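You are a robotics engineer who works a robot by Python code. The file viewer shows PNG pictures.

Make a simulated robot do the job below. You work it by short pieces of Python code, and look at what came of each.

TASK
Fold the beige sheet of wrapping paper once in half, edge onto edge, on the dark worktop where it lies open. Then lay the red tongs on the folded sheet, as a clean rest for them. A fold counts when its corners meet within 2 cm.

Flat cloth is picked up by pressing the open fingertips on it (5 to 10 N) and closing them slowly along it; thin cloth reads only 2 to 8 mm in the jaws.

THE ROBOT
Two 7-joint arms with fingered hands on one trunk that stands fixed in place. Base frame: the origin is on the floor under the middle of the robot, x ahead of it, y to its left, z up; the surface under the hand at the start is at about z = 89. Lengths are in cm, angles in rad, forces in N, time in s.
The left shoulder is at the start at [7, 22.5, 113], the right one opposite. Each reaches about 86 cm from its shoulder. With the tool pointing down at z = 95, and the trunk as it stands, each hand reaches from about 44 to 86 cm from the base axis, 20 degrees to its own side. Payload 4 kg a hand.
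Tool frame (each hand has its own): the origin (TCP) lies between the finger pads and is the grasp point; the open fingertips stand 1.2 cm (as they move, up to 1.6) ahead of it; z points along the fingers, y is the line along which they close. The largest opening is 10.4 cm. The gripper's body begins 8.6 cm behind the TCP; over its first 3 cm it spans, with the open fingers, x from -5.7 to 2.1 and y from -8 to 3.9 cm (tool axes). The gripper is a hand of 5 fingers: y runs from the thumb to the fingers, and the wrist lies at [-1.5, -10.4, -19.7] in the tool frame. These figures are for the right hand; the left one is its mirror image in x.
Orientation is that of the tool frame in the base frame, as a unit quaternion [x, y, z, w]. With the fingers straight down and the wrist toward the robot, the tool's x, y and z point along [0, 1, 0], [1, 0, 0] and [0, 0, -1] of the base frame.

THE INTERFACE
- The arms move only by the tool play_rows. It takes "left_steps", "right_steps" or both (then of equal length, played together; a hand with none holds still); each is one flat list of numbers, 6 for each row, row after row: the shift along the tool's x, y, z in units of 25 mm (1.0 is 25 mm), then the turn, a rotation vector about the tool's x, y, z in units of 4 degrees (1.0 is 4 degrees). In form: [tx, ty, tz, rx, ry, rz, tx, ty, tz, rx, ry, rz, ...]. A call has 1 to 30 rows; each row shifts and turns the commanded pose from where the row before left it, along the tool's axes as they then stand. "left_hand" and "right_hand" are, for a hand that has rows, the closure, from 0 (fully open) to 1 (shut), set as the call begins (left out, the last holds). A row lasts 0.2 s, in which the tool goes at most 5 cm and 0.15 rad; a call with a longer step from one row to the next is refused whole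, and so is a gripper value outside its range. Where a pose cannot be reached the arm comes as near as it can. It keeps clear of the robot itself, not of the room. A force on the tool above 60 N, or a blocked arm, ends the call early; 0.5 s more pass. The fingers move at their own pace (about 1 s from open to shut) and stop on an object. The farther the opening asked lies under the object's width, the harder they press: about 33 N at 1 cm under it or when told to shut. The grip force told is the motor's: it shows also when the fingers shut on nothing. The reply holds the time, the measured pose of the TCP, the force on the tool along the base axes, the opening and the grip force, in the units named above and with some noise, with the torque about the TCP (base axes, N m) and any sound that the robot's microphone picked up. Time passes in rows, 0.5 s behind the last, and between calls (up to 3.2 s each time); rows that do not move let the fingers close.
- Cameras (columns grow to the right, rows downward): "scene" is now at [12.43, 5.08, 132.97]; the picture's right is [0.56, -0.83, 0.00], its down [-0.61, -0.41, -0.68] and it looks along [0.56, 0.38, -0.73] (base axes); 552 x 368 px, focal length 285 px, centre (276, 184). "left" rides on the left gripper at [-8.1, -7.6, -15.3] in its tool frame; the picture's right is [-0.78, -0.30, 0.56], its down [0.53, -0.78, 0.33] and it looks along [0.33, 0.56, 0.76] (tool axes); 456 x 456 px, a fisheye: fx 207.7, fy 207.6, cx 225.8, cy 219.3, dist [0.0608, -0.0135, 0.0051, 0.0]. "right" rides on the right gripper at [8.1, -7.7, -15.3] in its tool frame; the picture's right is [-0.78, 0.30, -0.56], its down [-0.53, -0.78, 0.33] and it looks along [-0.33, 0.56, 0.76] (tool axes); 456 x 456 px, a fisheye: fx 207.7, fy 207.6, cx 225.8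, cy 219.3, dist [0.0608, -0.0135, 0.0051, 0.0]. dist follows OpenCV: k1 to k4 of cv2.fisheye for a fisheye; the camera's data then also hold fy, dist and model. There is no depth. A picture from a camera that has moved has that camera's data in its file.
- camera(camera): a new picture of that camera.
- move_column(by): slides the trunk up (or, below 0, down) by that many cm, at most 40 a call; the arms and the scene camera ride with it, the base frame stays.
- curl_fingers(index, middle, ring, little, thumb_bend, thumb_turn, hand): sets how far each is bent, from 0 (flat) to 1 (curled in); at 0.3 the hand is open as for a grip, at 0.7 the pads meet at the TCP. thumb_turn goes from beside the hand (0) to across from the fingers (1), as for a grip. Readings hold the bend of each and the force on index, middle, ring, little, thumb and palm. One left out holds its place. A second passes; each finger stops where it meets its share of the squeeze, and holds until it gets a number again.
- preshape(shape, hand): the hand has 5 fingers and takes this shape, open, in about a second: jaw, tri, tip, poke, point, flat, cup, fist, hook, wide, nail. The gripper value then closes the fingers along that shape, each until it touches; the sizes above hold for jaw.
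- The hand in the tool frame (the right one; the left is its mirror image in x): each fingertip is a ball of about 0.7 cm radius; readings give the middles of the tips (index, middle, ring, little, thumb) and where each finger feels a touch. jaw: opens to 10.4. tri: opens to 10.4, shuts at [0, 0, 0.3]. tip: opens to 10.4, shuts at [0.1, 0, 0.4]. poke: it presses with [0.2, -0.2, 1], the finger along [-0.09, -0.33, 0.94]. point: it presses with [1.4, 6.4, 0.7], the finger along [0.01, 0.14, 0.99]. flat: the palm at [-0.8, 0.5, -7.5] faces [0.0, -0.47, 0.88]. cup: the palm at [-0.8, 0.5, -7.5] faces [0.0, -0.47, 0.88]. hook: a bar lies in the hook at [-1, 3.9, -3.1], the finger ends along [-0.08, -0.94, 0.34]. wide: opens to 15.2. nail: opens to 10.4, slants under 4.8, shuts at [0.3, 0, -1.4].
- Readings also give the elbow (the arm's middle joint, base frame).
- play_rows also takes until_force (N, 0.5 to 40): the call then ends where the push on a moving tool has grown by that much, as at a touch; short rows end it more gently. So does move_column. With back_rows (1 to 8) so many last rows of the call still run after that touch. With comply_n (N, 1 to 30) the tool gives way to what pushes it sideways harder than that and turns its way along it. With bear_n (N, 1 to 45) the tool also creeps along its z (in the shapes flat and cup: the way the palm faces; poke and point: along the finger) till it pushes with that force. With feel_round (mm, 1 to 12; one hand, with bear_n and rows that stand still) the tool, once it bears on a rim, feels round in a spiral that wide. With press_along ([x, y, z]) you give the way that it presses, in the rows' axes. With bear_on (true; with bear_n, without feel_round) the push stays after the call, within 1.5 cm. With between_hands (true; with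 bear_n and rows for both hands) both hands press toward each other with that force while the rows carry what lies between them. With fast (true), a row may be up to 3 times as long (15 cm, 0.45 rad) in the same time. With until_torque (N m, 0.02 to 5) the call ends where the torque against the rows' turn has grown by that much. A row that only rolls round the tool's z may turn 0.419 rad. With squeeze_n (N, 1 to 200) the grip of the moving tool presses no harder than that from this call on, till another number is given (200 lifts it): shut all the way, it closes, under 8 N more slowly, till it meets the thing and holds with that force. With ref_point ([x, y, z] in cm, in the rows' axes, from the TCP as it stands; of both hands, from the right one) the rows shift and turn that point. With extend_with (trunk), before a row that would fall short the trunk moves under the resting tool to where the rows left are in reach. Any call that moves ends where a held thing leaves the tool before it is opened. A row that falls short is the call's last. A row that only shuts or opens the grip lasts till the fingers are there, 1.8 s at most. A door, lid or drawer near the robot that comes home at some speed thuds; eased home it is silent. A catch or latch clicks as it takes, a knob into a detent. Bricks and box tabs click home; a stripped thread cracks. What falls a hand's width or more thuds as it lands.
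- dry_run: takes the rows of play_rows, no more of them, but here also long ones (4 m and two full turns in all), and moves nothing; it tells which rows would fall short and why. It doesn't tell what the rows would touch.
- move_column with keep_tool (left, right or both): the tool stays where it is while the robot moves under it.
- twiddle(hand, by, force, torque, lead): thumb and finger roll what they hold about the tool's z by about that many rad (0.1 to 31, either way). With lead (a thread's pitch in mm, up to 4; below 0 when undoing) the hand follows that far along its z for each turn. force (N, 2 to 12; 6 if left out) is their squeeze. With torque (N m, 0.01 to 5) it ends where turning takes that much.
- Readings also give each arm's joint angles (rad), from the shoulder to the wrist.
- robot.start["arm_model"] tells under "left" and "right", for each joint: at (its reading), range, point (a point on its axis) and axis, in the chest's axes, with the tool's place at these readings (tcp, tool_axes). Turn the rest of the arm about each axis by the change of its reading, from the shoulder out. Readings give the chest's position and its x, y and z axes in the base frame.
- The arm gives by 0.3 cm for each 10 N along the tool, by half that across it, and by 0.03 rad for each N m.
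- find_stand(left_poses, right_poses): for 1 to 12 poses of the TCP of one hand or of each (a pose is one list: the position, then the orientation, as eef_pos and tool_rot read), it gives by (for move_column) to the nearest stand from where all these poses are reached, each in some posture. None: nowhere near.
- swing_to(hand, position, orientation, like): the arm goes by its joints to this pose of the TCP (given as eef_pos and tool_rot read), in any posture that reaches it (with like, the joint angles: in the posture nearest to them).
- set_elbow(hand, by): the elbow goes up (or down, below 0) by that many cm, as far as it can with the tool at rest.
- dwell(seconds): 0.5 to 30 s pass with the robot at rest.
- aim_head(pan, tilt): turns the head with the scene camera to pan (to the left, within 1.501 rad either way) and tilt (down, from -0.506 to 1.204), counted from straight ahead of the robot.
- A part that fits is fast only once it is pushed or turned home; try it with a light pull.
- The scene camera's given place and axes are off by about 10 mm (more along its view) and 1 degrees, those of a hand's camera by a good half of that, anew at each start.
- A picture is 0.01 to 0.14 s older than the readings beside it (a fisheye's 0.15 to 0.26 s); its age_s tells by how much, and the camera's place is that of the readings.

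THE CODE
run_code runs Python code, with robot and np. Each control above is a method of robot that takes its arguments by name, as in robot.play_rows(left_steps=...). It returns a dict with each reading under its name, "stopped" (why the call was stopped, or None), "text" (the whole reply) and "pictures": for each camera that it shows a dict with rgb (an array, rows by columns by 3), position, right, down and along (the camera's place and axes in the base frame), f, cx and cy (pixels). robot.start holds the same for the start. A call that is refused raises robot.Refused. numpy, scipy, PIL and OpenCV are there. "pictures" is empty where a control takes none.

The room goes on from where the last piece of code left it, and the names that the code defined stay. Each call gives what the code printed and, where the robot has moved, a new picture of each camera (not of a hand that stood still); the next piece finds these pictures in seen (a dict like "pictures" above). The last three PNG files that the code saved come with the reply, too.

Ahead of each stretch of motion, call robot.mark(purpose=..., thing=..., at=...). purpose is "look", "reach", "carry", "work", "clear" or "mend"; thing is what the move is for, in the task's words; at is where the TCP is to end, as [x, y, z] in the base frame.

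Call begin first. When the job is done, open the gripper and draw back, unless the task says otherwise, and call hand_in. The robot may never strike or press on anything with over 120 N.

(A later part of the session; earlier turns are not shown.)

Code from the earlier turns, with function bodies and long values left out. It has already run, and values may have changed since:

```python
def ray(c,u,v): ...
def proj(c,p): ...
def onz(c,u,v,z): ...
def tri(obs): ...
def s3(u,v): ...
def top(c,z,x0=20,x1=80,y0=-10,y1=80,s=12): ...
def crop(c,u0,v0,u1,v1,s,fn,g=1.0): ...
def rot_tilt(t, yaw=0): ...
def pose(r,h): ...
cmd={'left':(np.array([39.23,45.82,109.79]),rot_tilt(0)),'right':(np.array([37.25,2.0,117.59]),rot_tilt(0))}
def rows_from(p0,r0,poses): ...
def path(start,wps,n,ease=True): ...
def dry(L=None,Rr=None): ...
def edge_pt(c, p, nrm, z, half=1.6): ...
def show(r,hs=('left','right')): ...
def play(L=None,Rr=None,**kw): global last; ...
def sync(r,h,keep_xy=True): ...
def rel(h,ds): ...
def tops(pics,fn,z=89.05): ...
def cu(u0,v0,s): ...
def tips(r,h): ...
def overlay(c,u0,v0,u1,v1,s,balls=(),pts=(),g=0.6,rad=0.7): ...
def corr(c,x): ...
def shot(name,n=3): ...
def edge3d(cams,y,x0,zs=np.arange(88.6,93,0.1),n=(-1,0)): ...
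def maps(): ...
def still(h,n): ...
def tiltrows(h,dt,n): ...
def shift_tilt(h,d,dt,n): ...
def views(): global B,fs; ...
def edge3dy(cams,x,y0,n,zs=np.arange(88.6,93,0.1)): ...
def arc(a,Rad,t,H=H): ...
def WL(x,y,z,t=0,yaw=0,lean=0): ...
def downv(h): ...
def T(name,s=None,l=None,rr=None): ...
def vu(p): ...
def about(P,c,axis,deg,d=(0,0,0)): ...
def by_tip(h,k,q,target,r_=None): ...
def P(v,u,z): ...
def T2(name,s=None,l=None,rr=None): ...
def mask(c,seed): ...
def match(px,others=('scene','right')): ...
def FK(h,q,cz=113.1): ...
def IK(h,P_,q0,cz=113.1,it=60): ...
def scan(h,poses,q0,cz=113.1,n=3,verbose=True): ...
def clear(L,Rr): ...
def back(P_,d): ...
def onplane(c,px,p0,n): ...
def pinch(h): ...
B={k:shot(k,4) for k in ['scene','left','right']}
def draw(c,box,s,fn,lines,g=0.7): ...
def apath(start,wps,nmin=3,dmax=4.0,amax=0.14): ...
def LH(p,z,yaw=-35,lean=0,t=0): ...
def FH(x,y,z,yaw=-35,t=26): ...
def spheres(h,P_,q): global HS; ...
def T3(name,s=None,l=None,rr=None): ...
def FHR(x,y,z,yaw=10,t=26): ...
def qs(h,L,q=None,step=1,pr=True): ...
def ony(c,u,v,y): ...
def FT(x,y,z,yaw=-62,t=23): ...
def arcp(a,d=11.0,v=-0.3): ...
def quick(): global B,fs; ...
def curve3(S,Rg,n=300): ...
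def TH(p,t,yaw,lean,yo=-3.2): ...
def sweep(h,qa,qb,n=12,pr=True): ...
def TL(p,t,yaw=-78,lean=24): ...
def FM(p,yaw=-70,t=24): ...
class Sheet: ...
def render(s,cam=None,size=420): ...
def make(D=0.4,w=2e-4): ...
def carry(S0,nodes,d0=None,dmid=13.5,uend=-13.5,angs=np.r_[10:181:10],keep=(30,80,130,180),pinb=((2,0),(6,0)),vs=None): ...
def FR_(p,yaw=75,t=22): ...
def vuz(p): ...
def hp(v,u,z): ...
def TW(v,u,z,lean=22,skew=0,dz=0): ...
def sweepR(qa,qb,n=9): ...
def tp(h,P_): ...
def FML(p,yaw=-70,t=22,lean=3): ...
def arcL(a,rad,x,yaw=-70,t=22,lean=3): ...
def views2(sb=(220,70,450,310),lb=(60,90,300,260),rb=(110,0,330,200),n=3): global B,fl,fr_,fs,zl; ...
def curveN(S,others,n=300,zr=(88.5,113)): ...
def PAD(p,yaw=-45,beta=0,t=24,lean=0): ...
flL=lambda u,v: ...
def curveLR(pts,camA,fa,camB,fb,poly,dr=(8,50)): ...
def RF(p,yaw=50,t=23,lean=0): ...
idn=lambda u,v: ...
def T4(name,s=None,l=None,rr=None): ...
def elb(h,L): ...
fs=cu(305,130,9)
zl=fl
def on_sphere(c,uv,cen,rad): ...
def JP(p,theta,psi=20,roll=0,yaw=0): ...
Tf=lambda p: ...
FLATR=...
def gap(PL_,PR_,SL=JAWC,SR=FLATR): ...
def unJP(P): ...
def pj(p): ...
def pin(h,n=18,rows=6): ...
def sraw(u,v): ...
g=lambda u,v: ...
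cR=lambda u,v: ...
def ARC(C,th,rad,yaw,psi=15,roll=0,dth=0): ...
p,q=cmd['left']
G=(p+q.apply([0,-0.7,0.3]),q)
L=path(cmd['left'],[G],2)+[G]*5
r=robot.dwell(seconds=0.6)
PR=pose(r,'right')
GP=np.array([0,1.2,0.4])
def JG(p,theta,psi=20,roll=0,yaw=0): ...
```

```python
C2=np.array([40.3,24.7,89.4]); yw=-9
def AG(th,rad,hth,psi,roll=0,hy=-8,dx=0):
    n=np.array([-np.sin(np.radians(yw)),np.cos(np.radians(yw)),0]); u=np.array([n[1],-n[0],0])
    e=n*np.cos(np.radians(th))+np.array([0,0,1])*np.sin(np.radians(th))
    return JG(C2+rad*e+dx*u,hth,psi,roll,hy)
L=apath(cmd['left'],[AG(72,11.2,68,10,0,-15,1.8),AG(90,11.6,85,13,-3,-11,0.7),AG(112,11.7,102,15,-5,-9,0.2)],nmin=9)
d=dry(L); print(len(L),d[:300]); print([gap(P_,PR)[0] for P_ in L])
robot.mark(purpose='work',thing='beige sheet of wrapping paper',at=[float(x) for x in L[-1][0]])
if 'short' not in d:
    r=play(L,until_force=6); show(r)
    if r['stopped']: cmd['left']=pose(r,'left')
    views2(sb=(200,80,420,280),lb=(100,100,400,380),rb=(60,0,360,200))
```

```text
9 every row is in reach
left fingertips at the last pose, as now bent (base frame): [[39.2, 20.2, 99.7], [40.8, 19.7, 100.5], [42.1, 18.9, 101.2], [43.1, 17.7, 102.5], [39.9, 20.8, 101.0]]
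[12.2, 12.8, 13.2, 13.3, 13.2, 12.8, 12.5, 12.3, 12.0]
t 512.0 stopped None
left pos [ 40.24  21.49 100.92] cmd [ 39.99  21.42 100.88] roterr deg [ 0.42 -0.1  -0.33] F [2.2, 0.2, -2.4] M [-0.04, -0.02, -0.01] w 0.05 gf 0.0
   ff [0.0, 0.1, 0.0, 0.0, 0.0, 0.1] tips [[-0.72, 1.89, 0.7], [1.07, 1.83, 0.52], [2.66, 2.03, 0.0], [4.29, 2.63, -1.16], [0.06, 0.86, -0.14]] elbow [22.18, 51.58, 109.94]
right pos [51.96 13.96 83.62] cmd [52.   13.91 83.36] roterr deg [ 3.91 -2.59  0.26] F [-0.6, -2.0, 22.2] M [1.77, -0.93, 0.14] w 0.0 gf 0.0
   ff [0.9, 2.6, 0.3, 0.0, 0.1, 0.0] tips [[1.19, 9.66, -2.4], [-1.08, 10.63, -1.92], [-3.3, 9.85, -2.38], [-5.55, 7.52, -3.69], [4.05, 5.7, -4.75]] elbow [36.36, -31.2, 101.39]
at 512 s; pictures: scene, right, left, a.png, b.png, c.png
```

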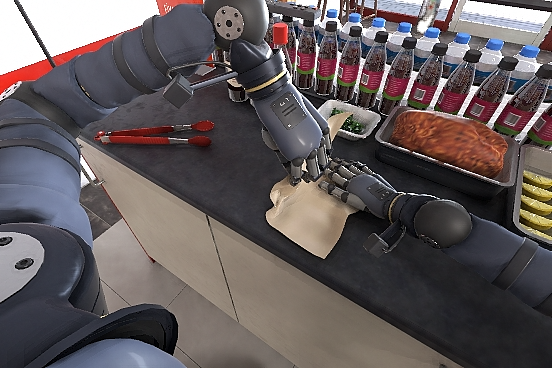

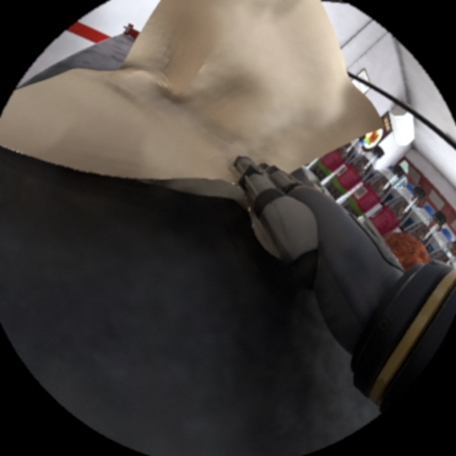

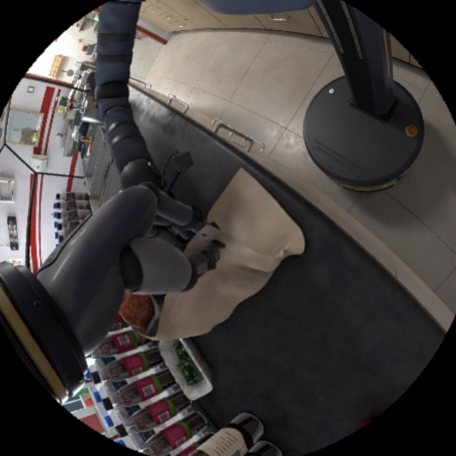

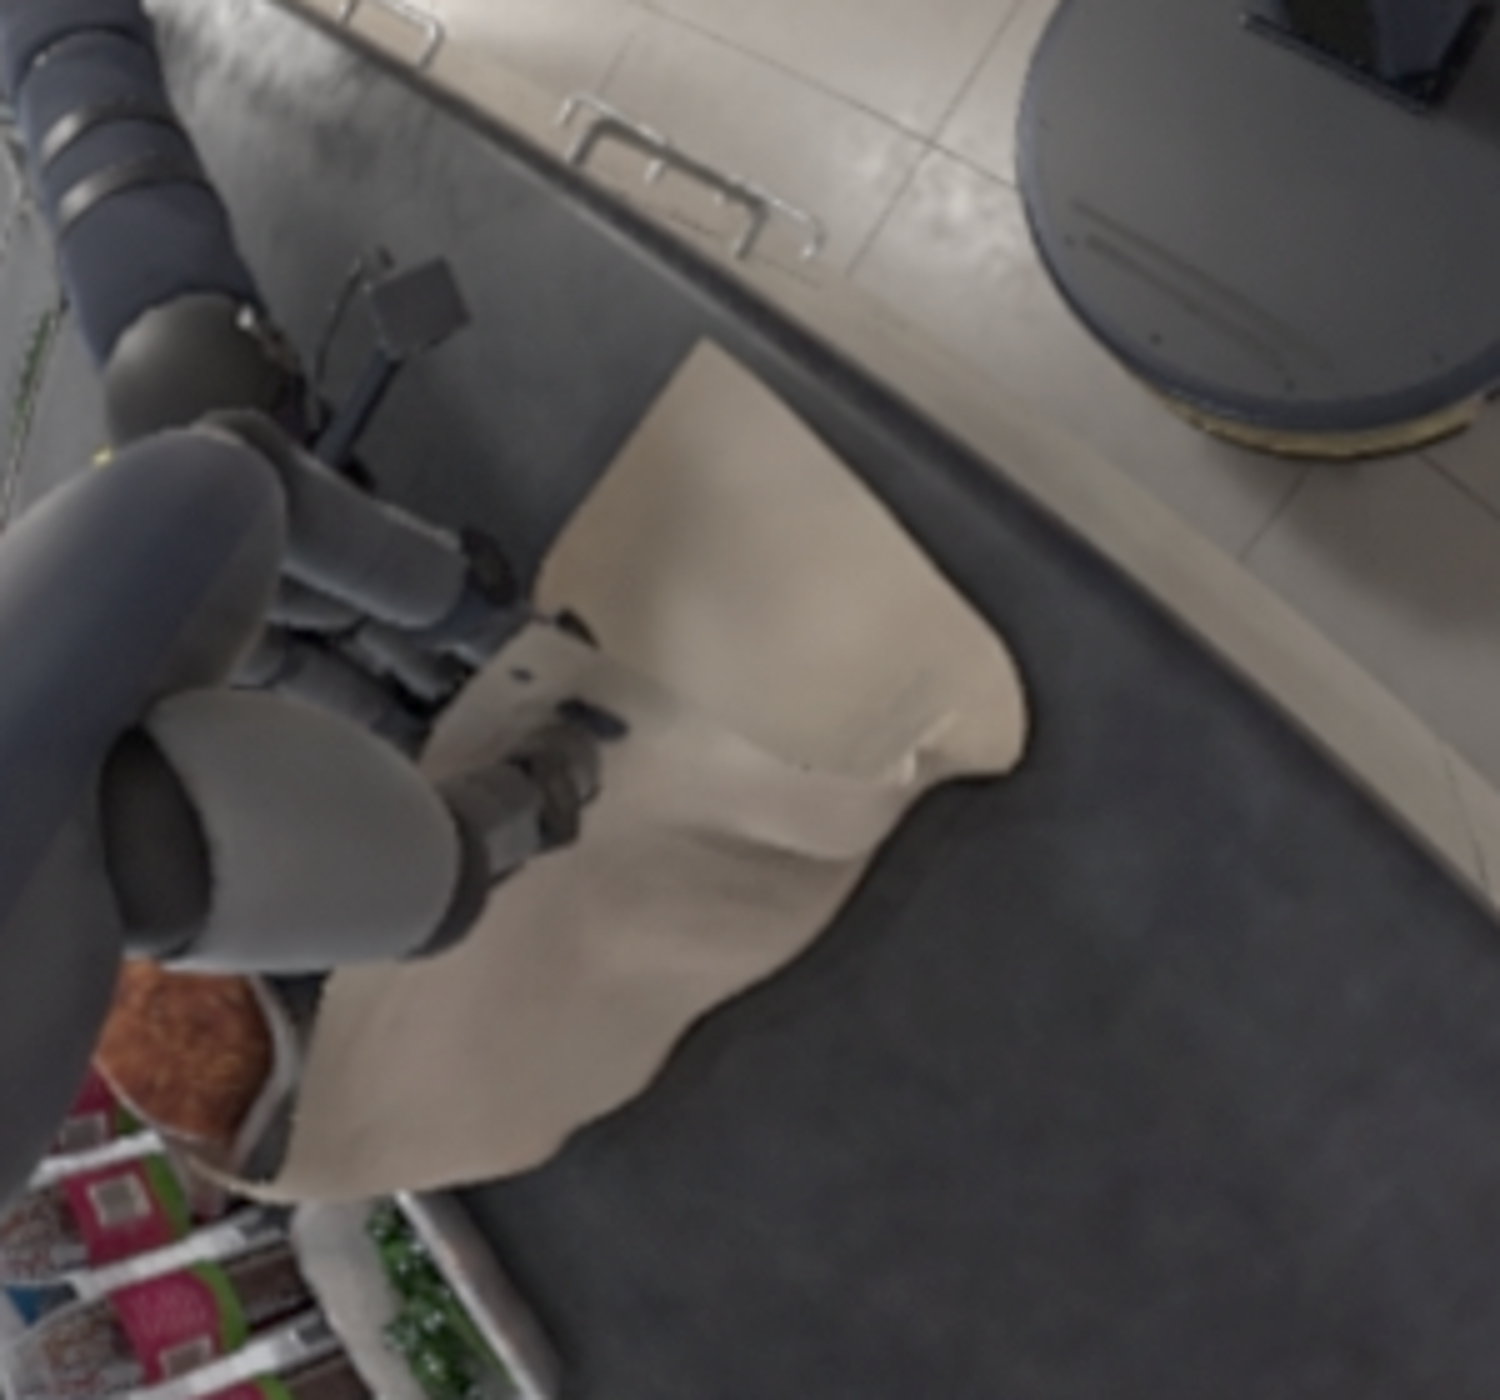

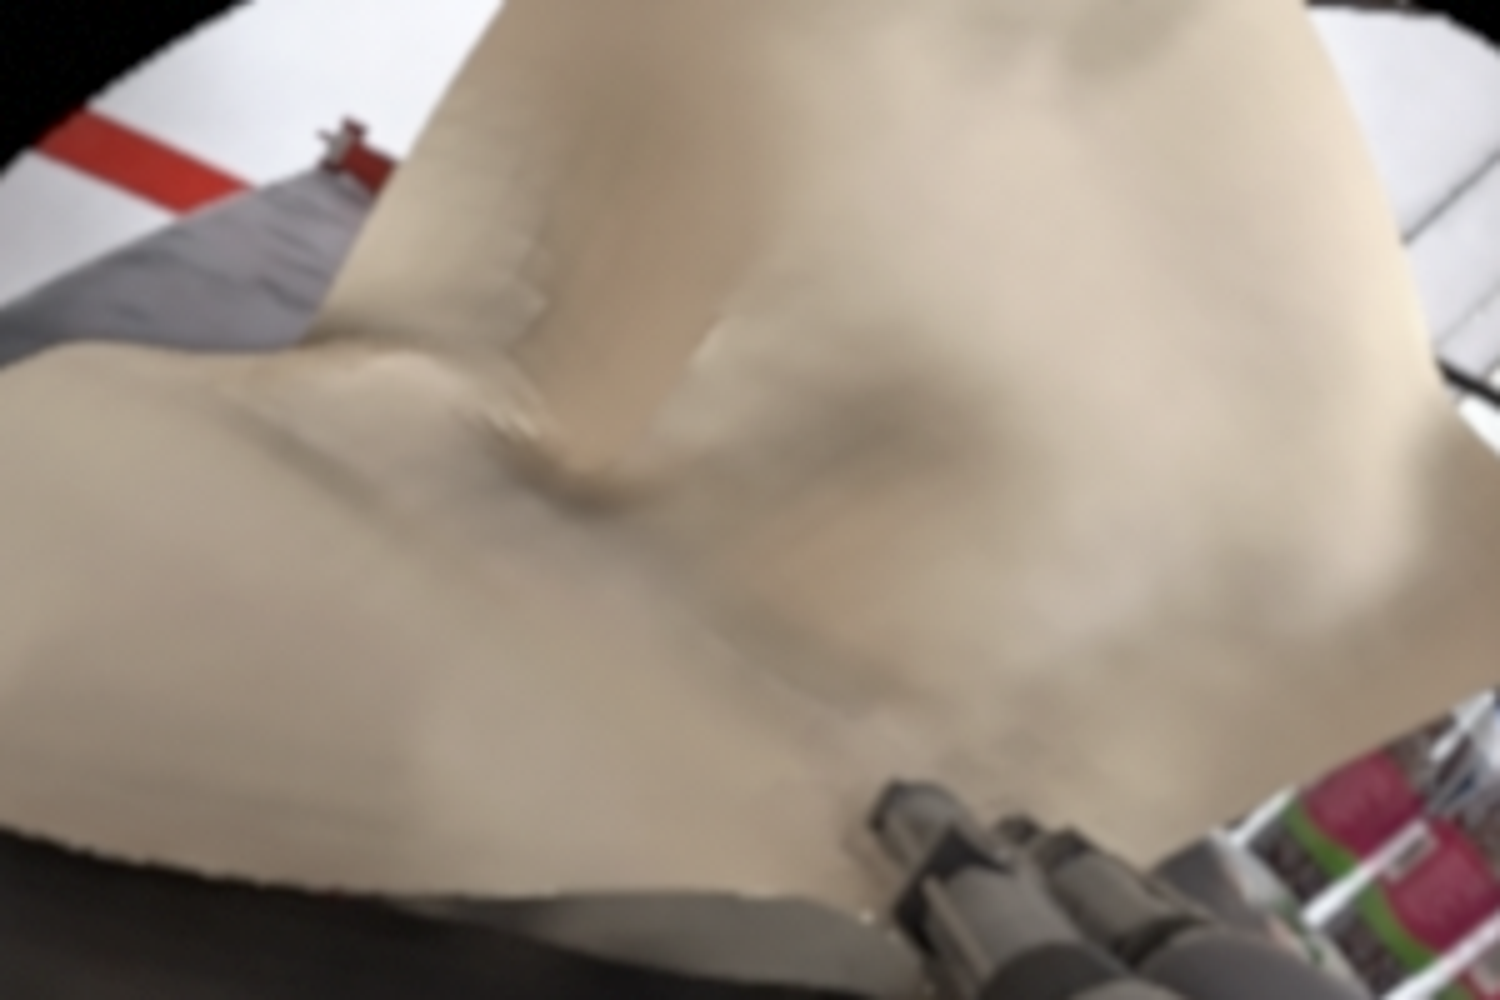

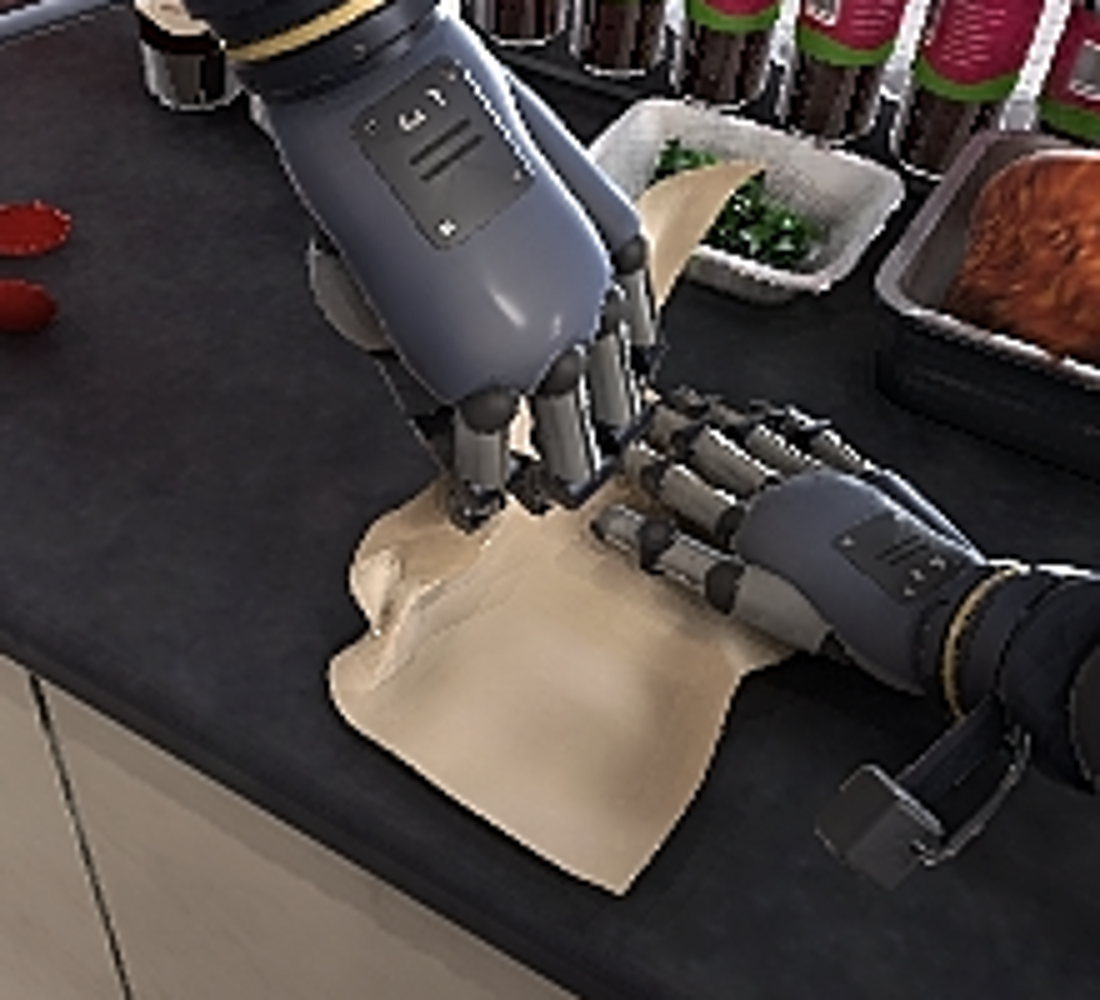

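```python
crop(B['left'],230,190,330,300,12,'a.png',0.7); zl2=cu(230,190,12)
crop(B['scene'],255,165,320,235,14,'c.png',1.0); fs2=cu(255,165,14)
NR=T3('NR',s=(622,893),l=(708,340)); 
FL=T4('FL',s=fs(765,165),rr=(383,126)); print(pj(FL))
for n_,s,l in [('a',(332,680),(1025,700)),('b',(368,630),(925,795)),('c',(350,580),(850,857)),('d',(380,520),(690,825))]:
    p=T3(n_,s=s,l=l); print(pj(p))
```

```text
NR [34.7 11.  90.8] err 0.2
FL [ 58.7  18.5 102.6] err 1.5
[[770, 164], [185, 1152], [1610, 627]]
a [36.7 24.1 90.3] err 0.7
[[330, 681], [1022, 701], [183, 318]]
b [39.6 24.  90.9] err 2.6
[[375, 623], [938, 788], [365, 369]]
c [39.8 24.5 94. ] err 7.6
[[366, 559], [888, 832], [492, 196]]
d [39.3 22.9 98.7] err 8.4
[[394, 496], [732, 795], [679, -89]]
at 512 s; pictures: a.png, c.png
```

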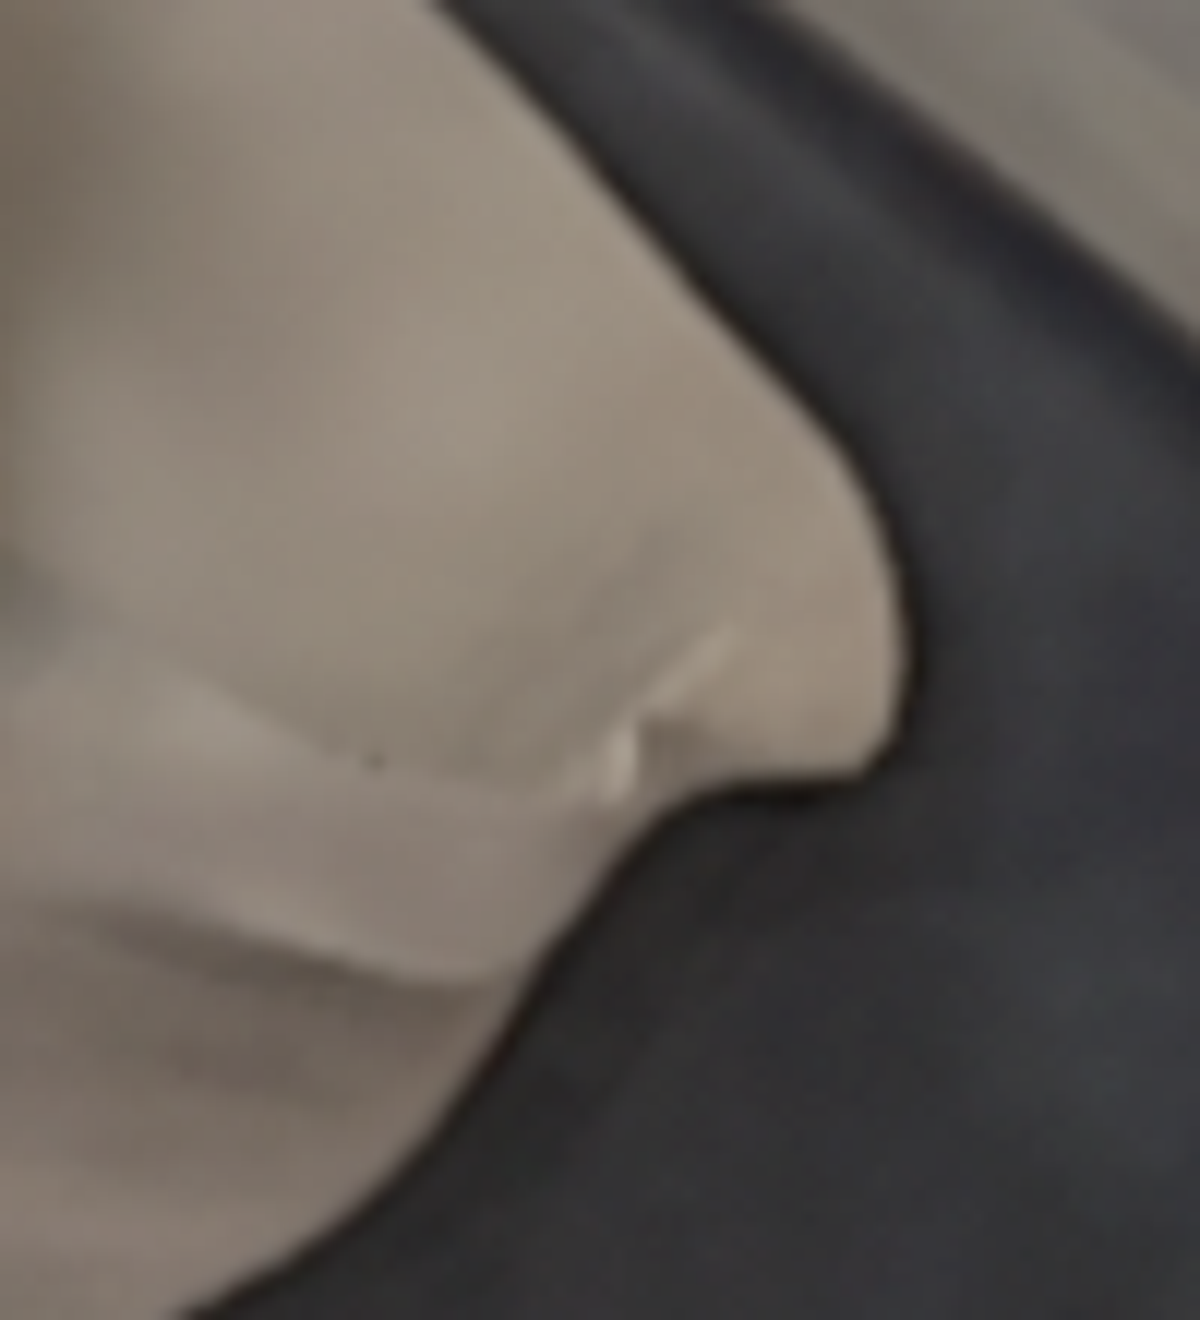

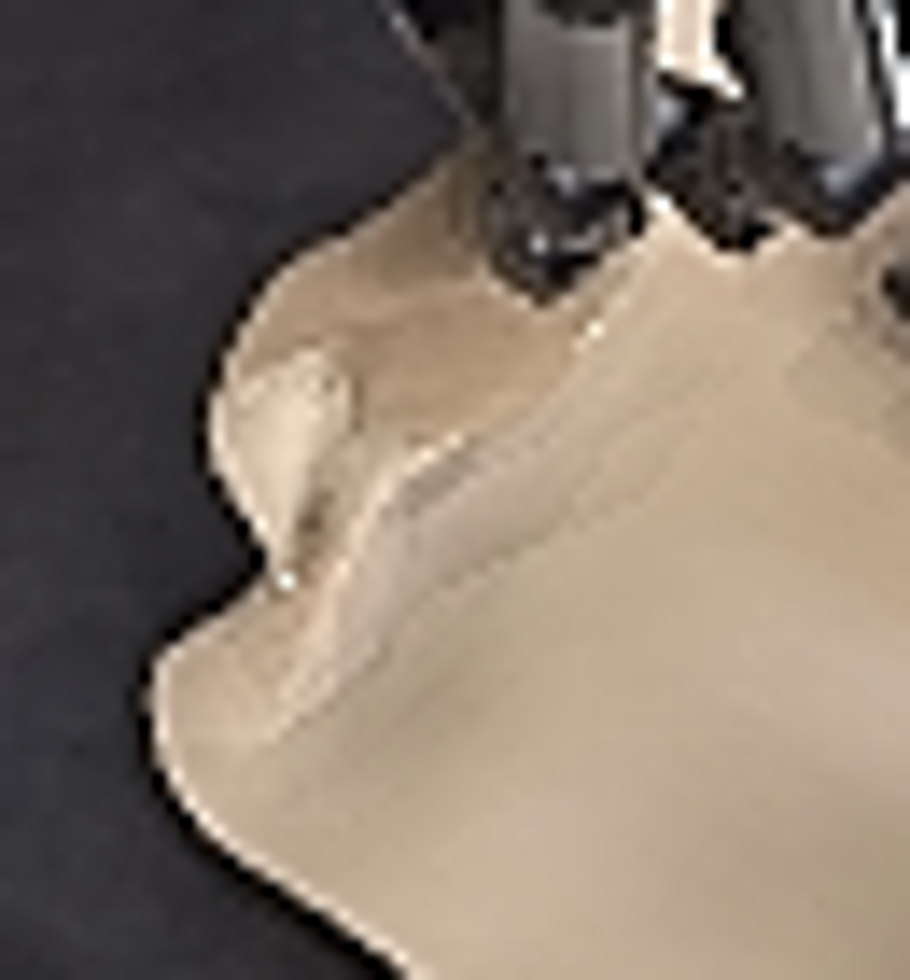

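```python
L=apath(cmd['left'],[AG(132,11.6,116,16,-5,-9,0.3),AG(155,11.4,128,17,-5,-8,0.3)],nmin=8)
d=dry(L); print(len(L),d[:300]); print([gap(P_,PR)[0] for P_ in L])
robot.mark(purpose='work',thing='beige sheet of wrapping paper',at=[float(x) for x in L[-1][0]])
if 'short' not in d:
    r=play(L,until_force=5); show(r)
    if r['stopped']: cmd['left']=pose(r,'left')
    views2(sb=(230,110,420,290),lb=(100,100,400,380),rb=(0,0,400,260))
```

```text
8 every row is in reach
left fingertips at the last pose, as now bent (base frame): [[38.4, 14.5, 93.5], [39.9, 13.7, 94.0], [41.2, 12.8, 94.6], [42.1, 11.1, 95.4], [38.9, 14.6, 95.0]]
[11.5, 10.7, 9.6, 8.5, 7.4, 6.4, 5.4, 4.9]
t 516.0 stopped None
left pos [39.37 15.36 95.34] cmd [39.07 15.16 95.26] roterr deg [ 0.1  -0.28 -0.2 ] F [5.4, 1.0, -0.7] M [-0.02, -0.06, 0.01] w 0.0 gf 0.0
   ff [0.1, 0.1, 0.0, 0.1, 0.1, 0.1] tips [[-0.68, 1.76, 0.71], [1.07, 1.83, 0.52], [2.66, 2.03, 0.0], [4.29, 2.63, -1.16], [0.1, 0.83, -0.19]] elbow [32.93, 42.25, 109.43]
right pos [51.98 13.95 83.6 ] cmd [52.   13.91 83.36] roterr deg [ 3.97 -2.82  0.12] F [-3.3, -2.7, 21.8] M [1.76, -1.13, -0.06] w 0.0 gf 0.0
   ff [0.8, 2.3, 0.3, 0.1, 0.0, 0.0] tips [[1.22, 9.61, -2.47], [-1.04, 10.55, -2.04], [-3.3, 9.85, -2.38], [-5.55, 7.52, -3.69], [4.05, 5.7, -4.75]] elbow [36.38, -31.28, 100.66]
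at 516 s; pictures: scene, left, a.png, b.png, c.png
```

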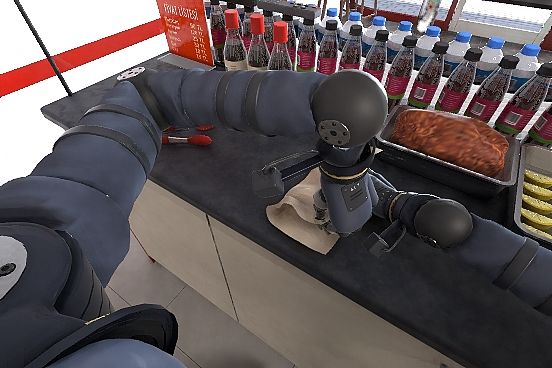

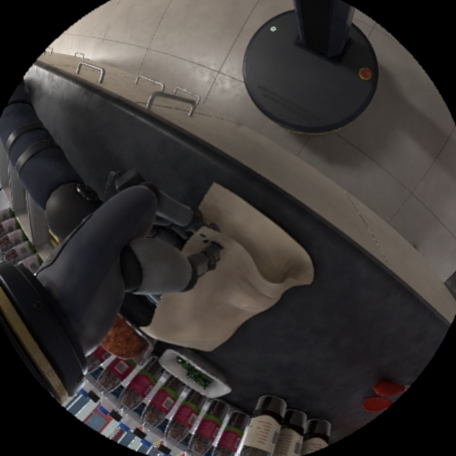

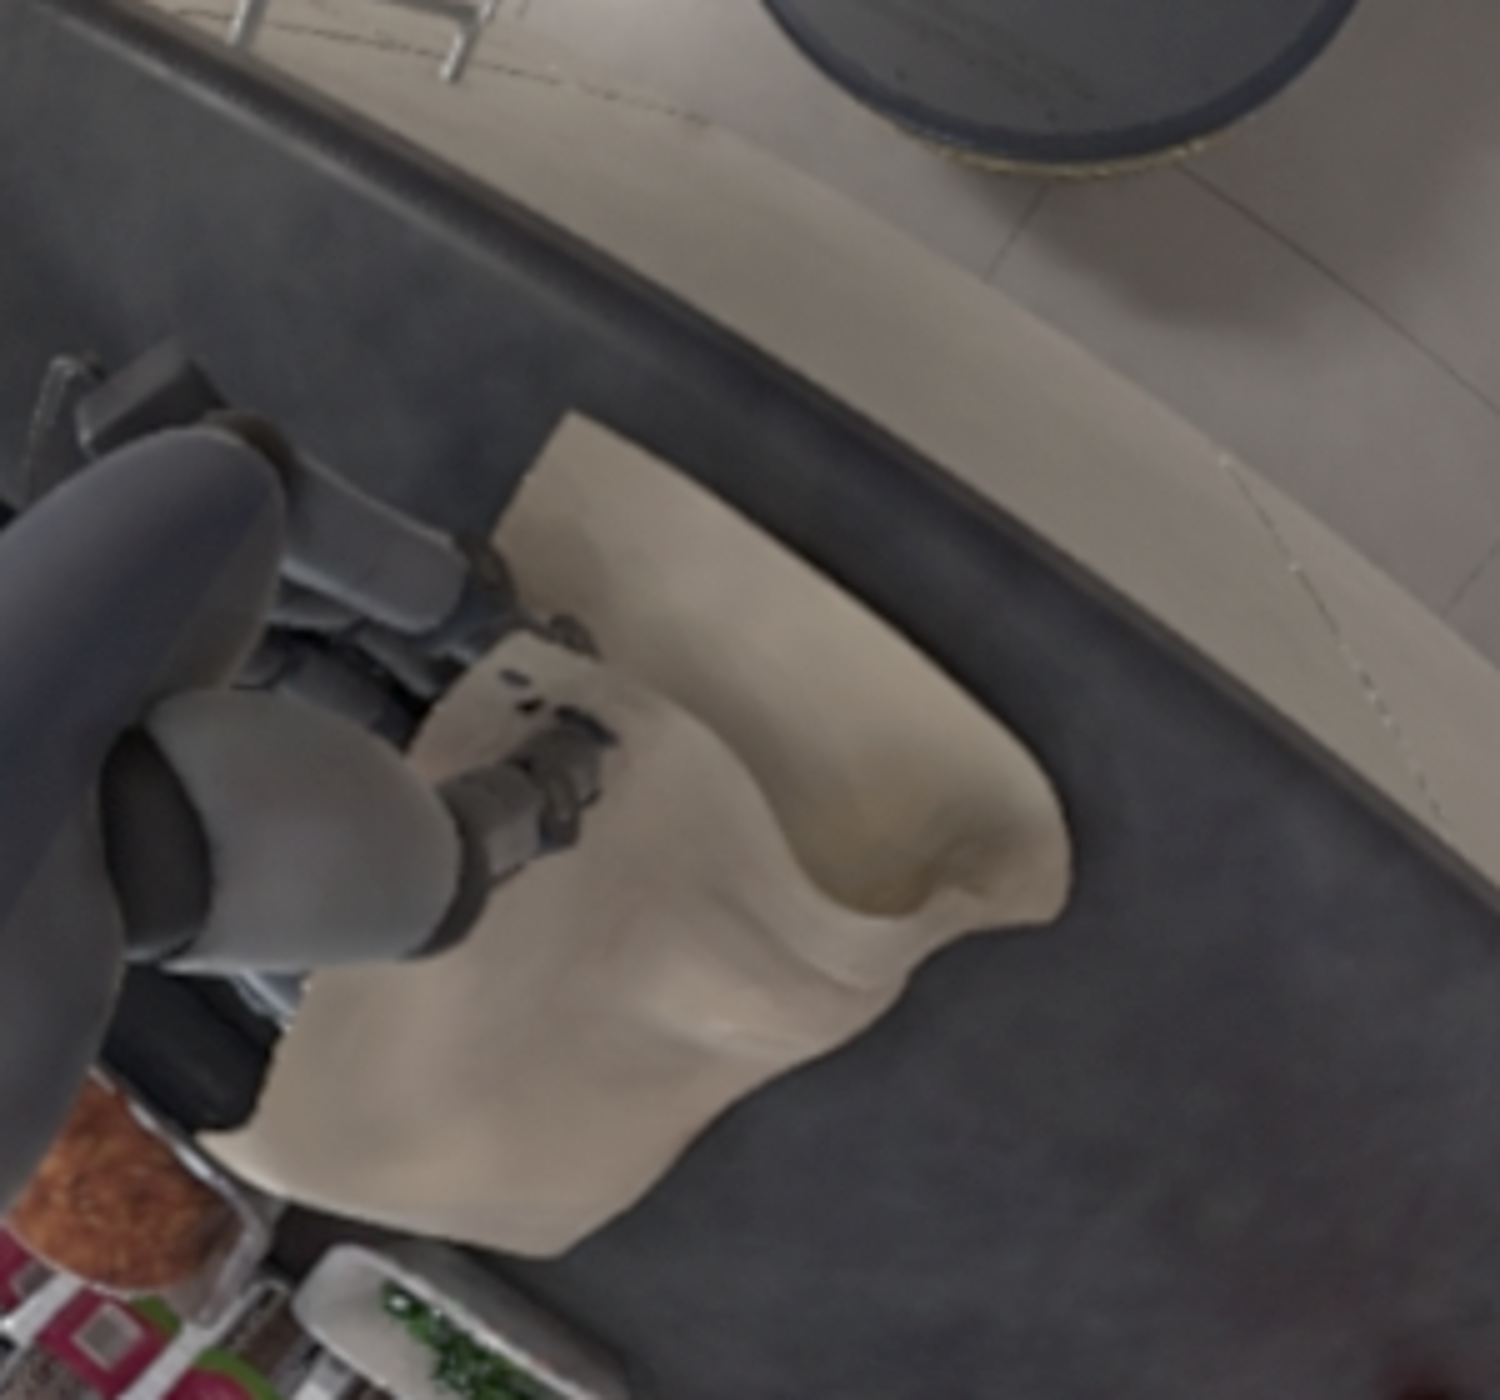

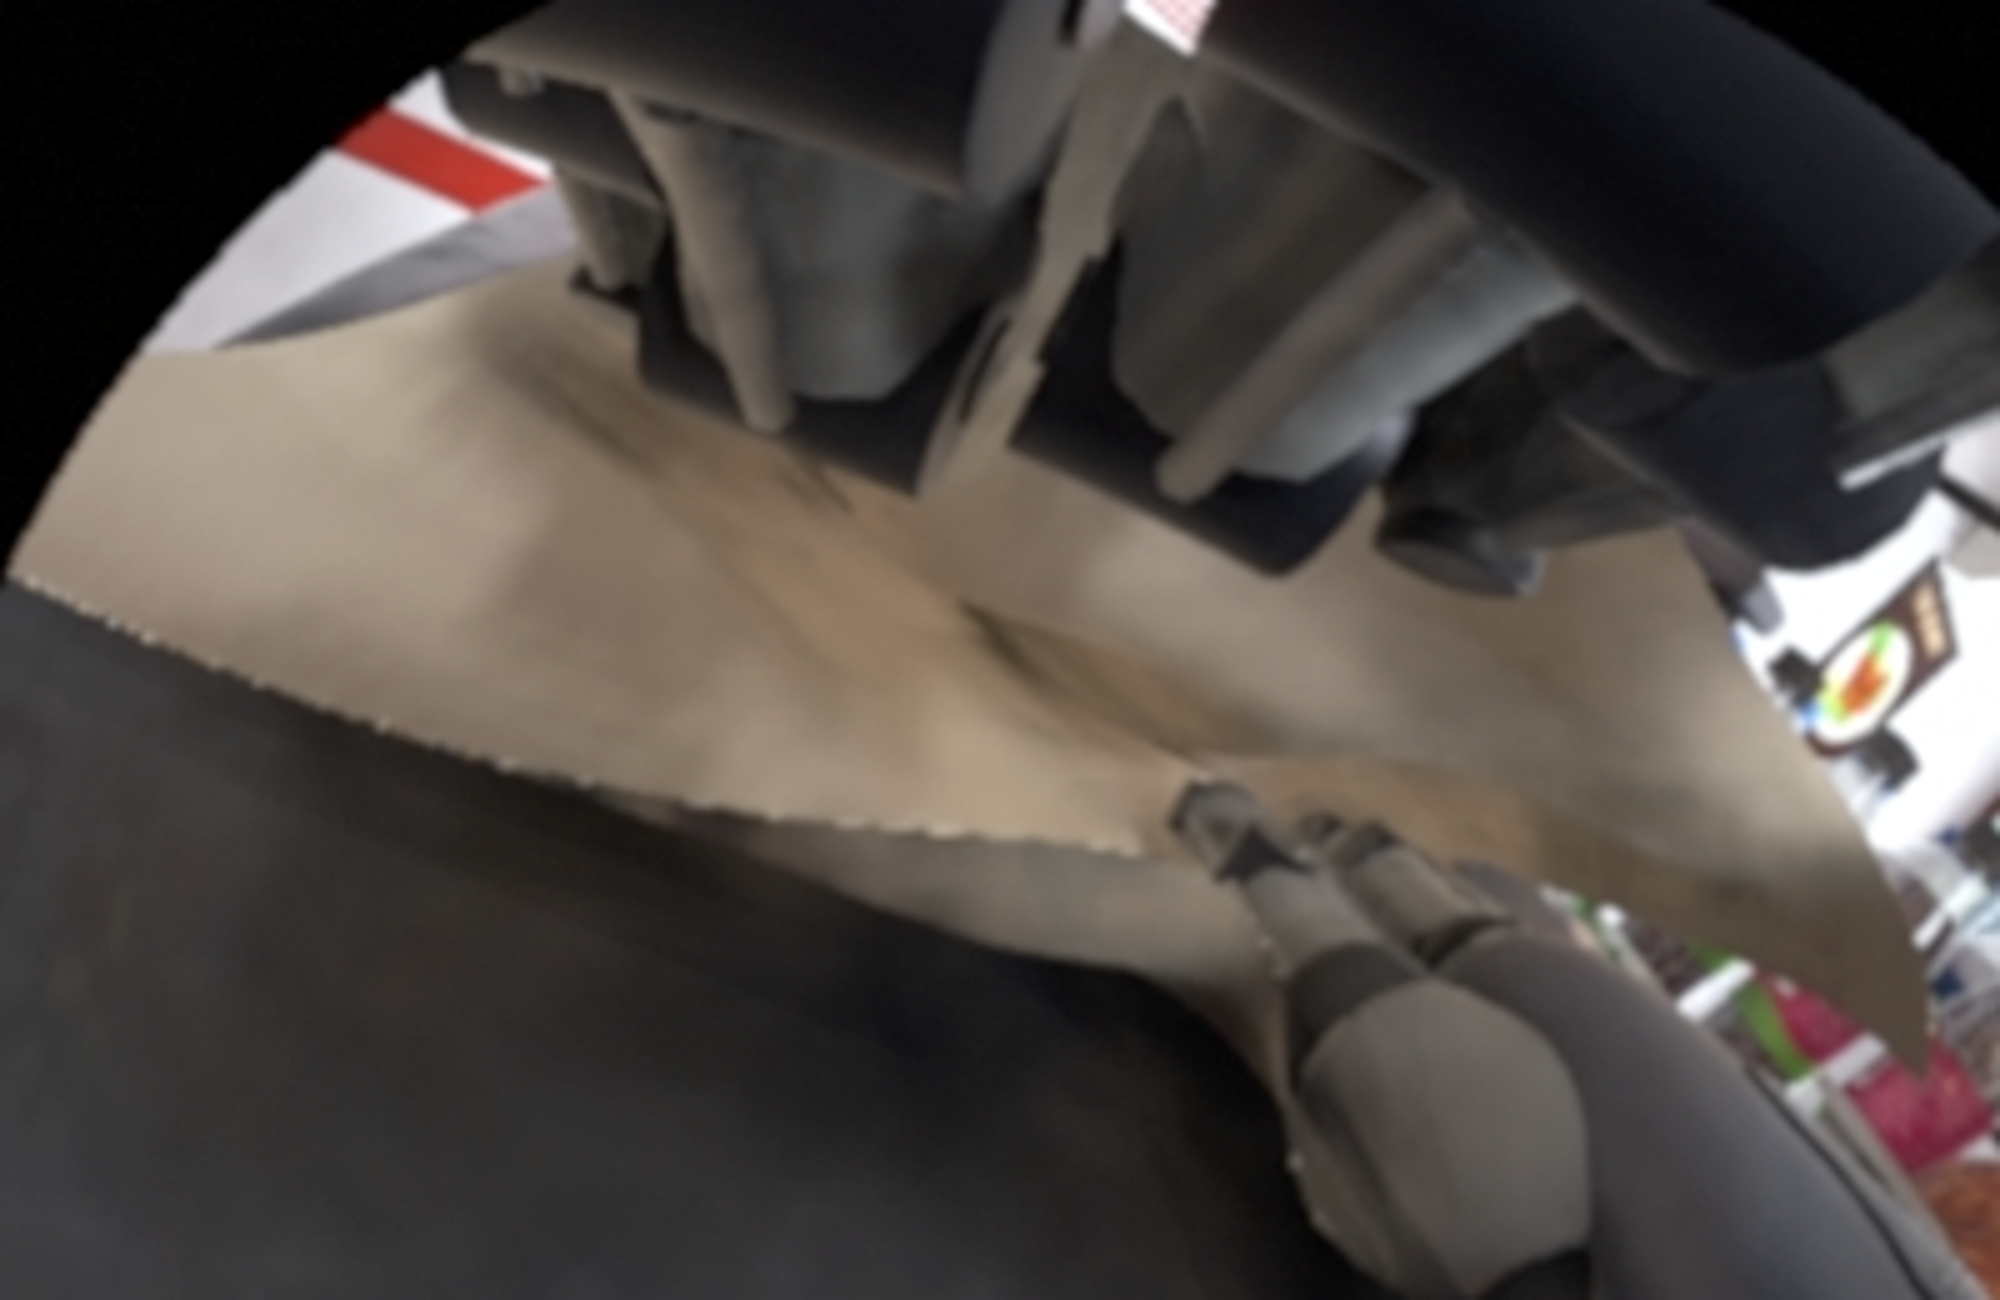

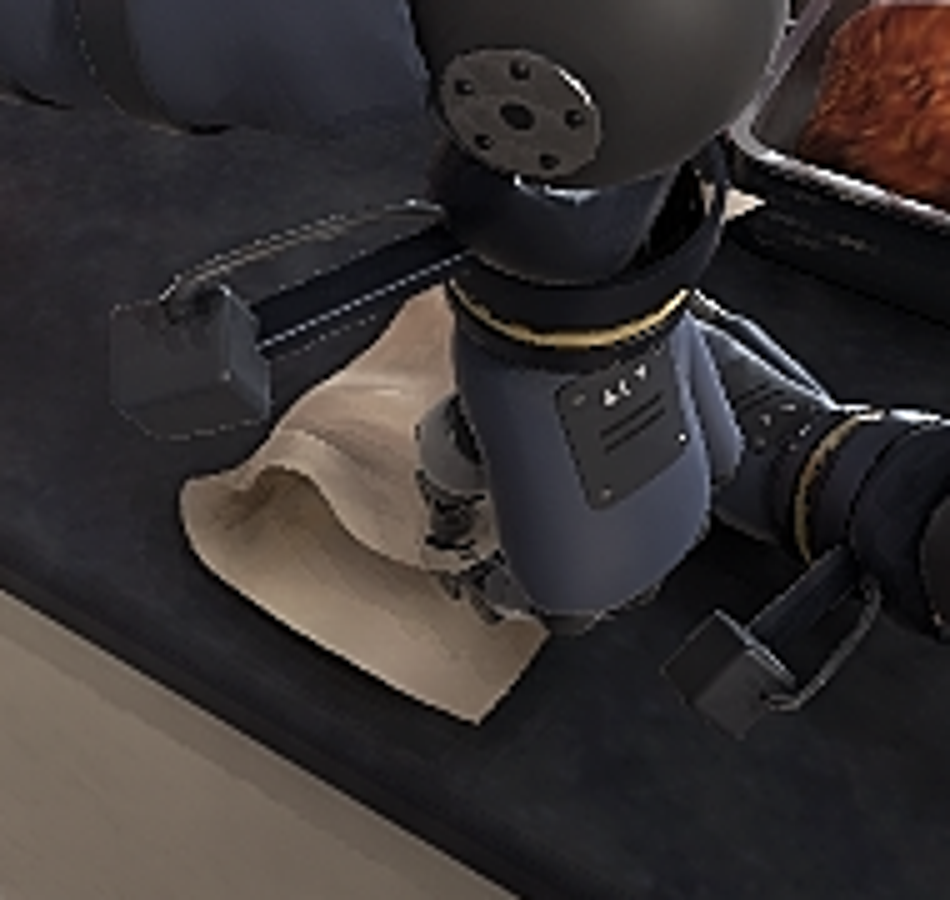

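```python
for k in B: print(k, B[k]['position'])
NR=T3('NR',s=(480,722),l=(572,410))
NL=T3('NL?',s=(500,565),l=(525,630)); print(pj(NL))
FL=T3('FL',s=(765,203),l=(195,1138),rr=(1922,1072))
p=T3('nf',s=(182,505),l=(1068,880))
p=T3('nk',s=(240,472),l=(945,935))
print('far fold',[np.round(onz(B['left'],*zl(555,1255),z),1) for z in (89.5,91)])
print(np.round(tips(r,'left'),1))
P_=pose(r,'left'); 
for t in (16,17,18,19):
    d_=ray(B['left'],*zl(525,630)); p=B['left']['position']+d_/np.linalg.norm(d_)*t; print(t,np.round(p,1),np.round(P_[1].inv().apply(p-P_[0]),1),pj(p)[0])
crop(B['scene'],300,190,350,245,16,'c.png',1.0); crop(B['left'],175,205,245,275,14,'a.png',0.7)
```

```text
scene [ 11.48   4.87 132.77]
left [ 27.5   16.79 109.33]
right [38.61  6.48 94.71]
NR [34.8 11.  91.7] err 0.2
NL? [38.5 12.7 94. ] err 3.8
[[493, 577], [509, 649], [662, 227]]
FL [58.5 11.3 96.4] err 1.1
nf [37.4 24.3 90.8] err 0.6
nk [37.3 21.8 94.8] err 2.3
far fold [array([62.8, 23.1, 89.5]), array([60.2, 22.7, 91. ])]
[[38.7 14.6 93.6]
 [40.2 13.8 94. ]
 [41.4 12.8 94.6]
 [42.3 11.1 95.4]
 [39.2 14.6 95. ]]
16 [36.3 13.4 96.4] [-1.8  1.4 -3. ] [449, 571]
17 [36.8 13.2 95.6] [-1.4  2.  -2.3] [461, 576]
18 [37.4 13.  94.8] [-1.   2.5 -1.6] [472, 582]
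19 [37.9 12.8 94. ] [-0.6  3.1 -0.8] [482, 588]
at 516 s; pictures: c.png, a.png
```

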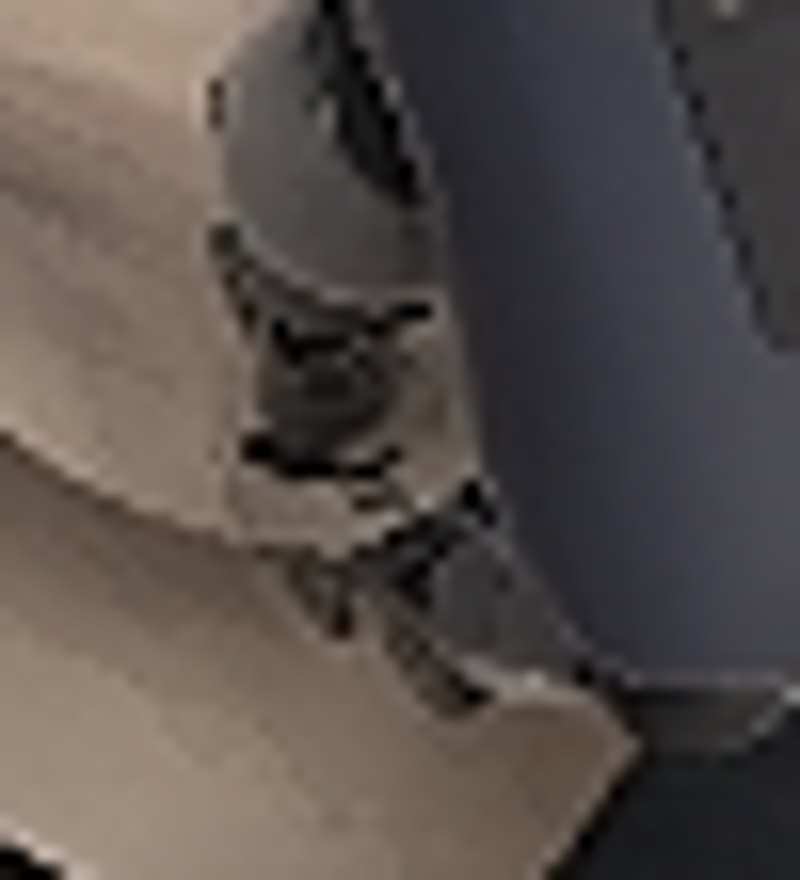

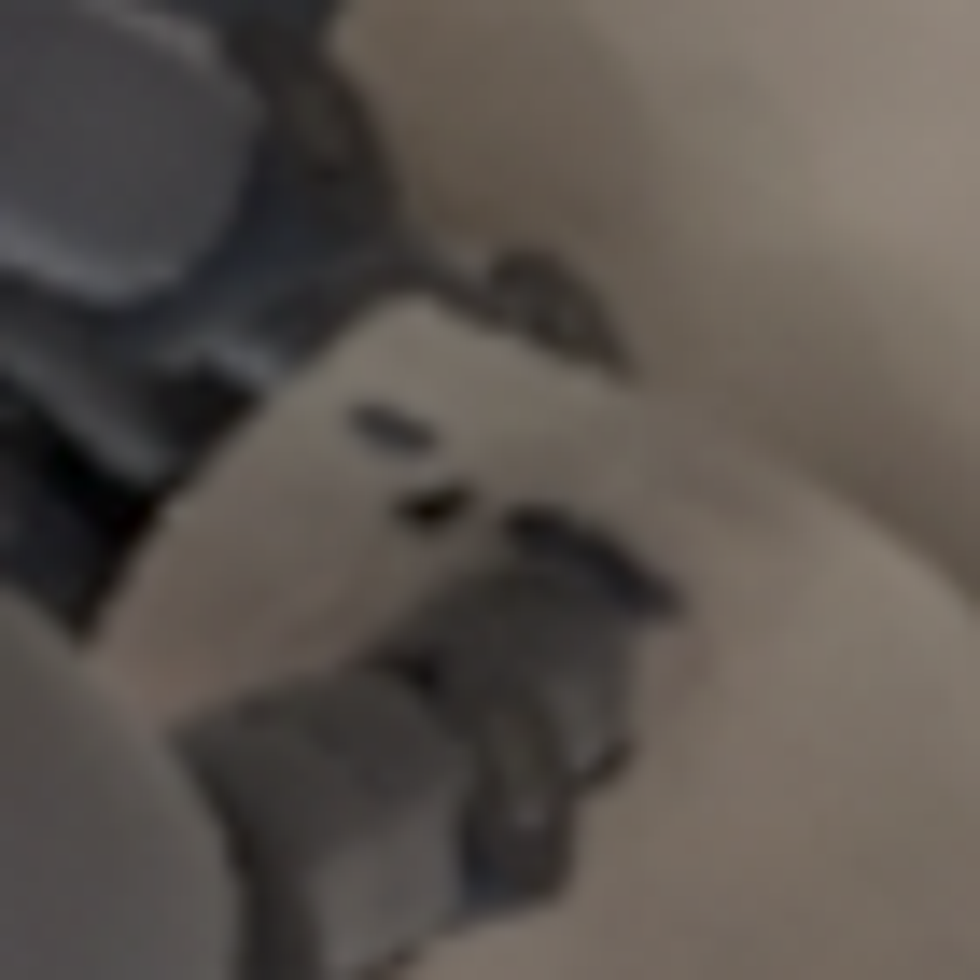

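```python
p,q=cmd['left']
W=[(p+[0.2,-0.55,-1.8],q),(p+[0.3,-0.9,-3.5],q)]
L=apath(cmd['left'],W,nmin=5)
d=dry(L); print(len(L),d[:300]); print([gap(P_,PR)[0] for P_ in L])
robot.mark(purpose='work',thing='beige sheet of wrapping paper',at=[float(x) for x in L[-1][0]])
if 'short' not in d:
    r=play(L,until_force=6); show(r)
    if r['stopped']: cmd['left']=pose(r,'left')
    r=pin('left',8,6); show(r); print(np.round(tips(r,'left'),1))
    views2(sb=(230,110,420,290),lb=(100,100,400,380),rb=(0,0,400,260))
```

```text
5 every row is in reach
left fingertips at the last pose, as now bent (base frame): [[38.7, 13.7, 90.1], [40.2, 12.8, 90.5], [41.5, 11.9, 91.1], [42.3, 10.2, 91.9], [39.3, 13.7, 91.5]]
[4.6, 4.2, 3.9, 3.6, 3.5]
t 517.9 stopped None
left pos [39.62 14.42 91.76] cmd [39.37 14.26 91.76] roterr deg [ 0.01 -0.23 -0.33] F [3.1, 1.1, 2.2] M [0.02, -0.05, 0.01] w 0.0 gf 0.1
   ff [0.0, 0.1, 0.0, 0.0, 0.0, 0.0] tips [[-0.62, 1.69, 0.67], [1.07, 1.83, 0.52], [2.66, 2.03, 0.0], [4.29, 2.63, -1.16], [0.1, 0.83, -0.19]] elbow [33.15, 41.75, 107.33]
right pos [51.91 13.82 83.51] cmd [52.   13.91 83.36] roterr deg [ 3.97 -2.82  0.12] F [-3.4, -3.0, 20.5] M [1.79, -1.04, -0.01] w 0.0 gf 0.0
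   ff [0.7, 2.7, 0.1, 0.1, 0.1, 0.0] tips [[1.17, 9.71, -2.44], [-0.97, 10.73, -1.99], [-3.2, 9.81, -2.49], [-5.55, 7.52, -3.69], [4.01, 5.59, -4.72]] elbow [36.21, -31.43, 100.66]
t 519.6 stopped None
left pos [39.55 14.22 91.4 ] cmd [39.55 14.22 91.4 ] roterr deg [-0.06 -0.51 -0.19] F [4.3, -0.7, 4.9] M [0.0, -0.02, 0.01] w 0.0 gf 0.4
   ff [0.8, 0.0, 0.0, 0.0, 0.0, 0.0] tips [[-0.7, 1.55, 0.62], [1.07, 1.83, 0.52], [2.66, 2.03, 0.0], [4.29, 2.63, -1.16], [0.01, 0.69, -0.08]] elbow [33.22, 41.95, 107.2]
right pos [51.97 14.02 83.59] cmd [52.   13.91 83.36] roterr deg [ 3.83 -2.9   0.1 ] F [-2.3, -1.9, 23.1] M [1.93, -1.12, 0.02] w 9.6 gf 0.1
   ff [0.7, 2.5, 0.2, 0.0, 0.0, 0.0] tips [[1.15, 9.64, -2.42], [-1.06, 10.65, -1.91], [-3.3, 9.72, -2.25], [-5.55, 7.52, -3.69], [3.98, 5.75, -4.63]] elbow [36.39, -31.38, 100.72]
[[38.9 13.6 89.8]
 [40.4 12.7 90.1]
 [41.6 11.7 90.7]
 [42.5 10.  91.5]
 [39.4 13.6 91. ]]
at 520 s; pictures: scene, right, left, a.png, b.png, c.png
```

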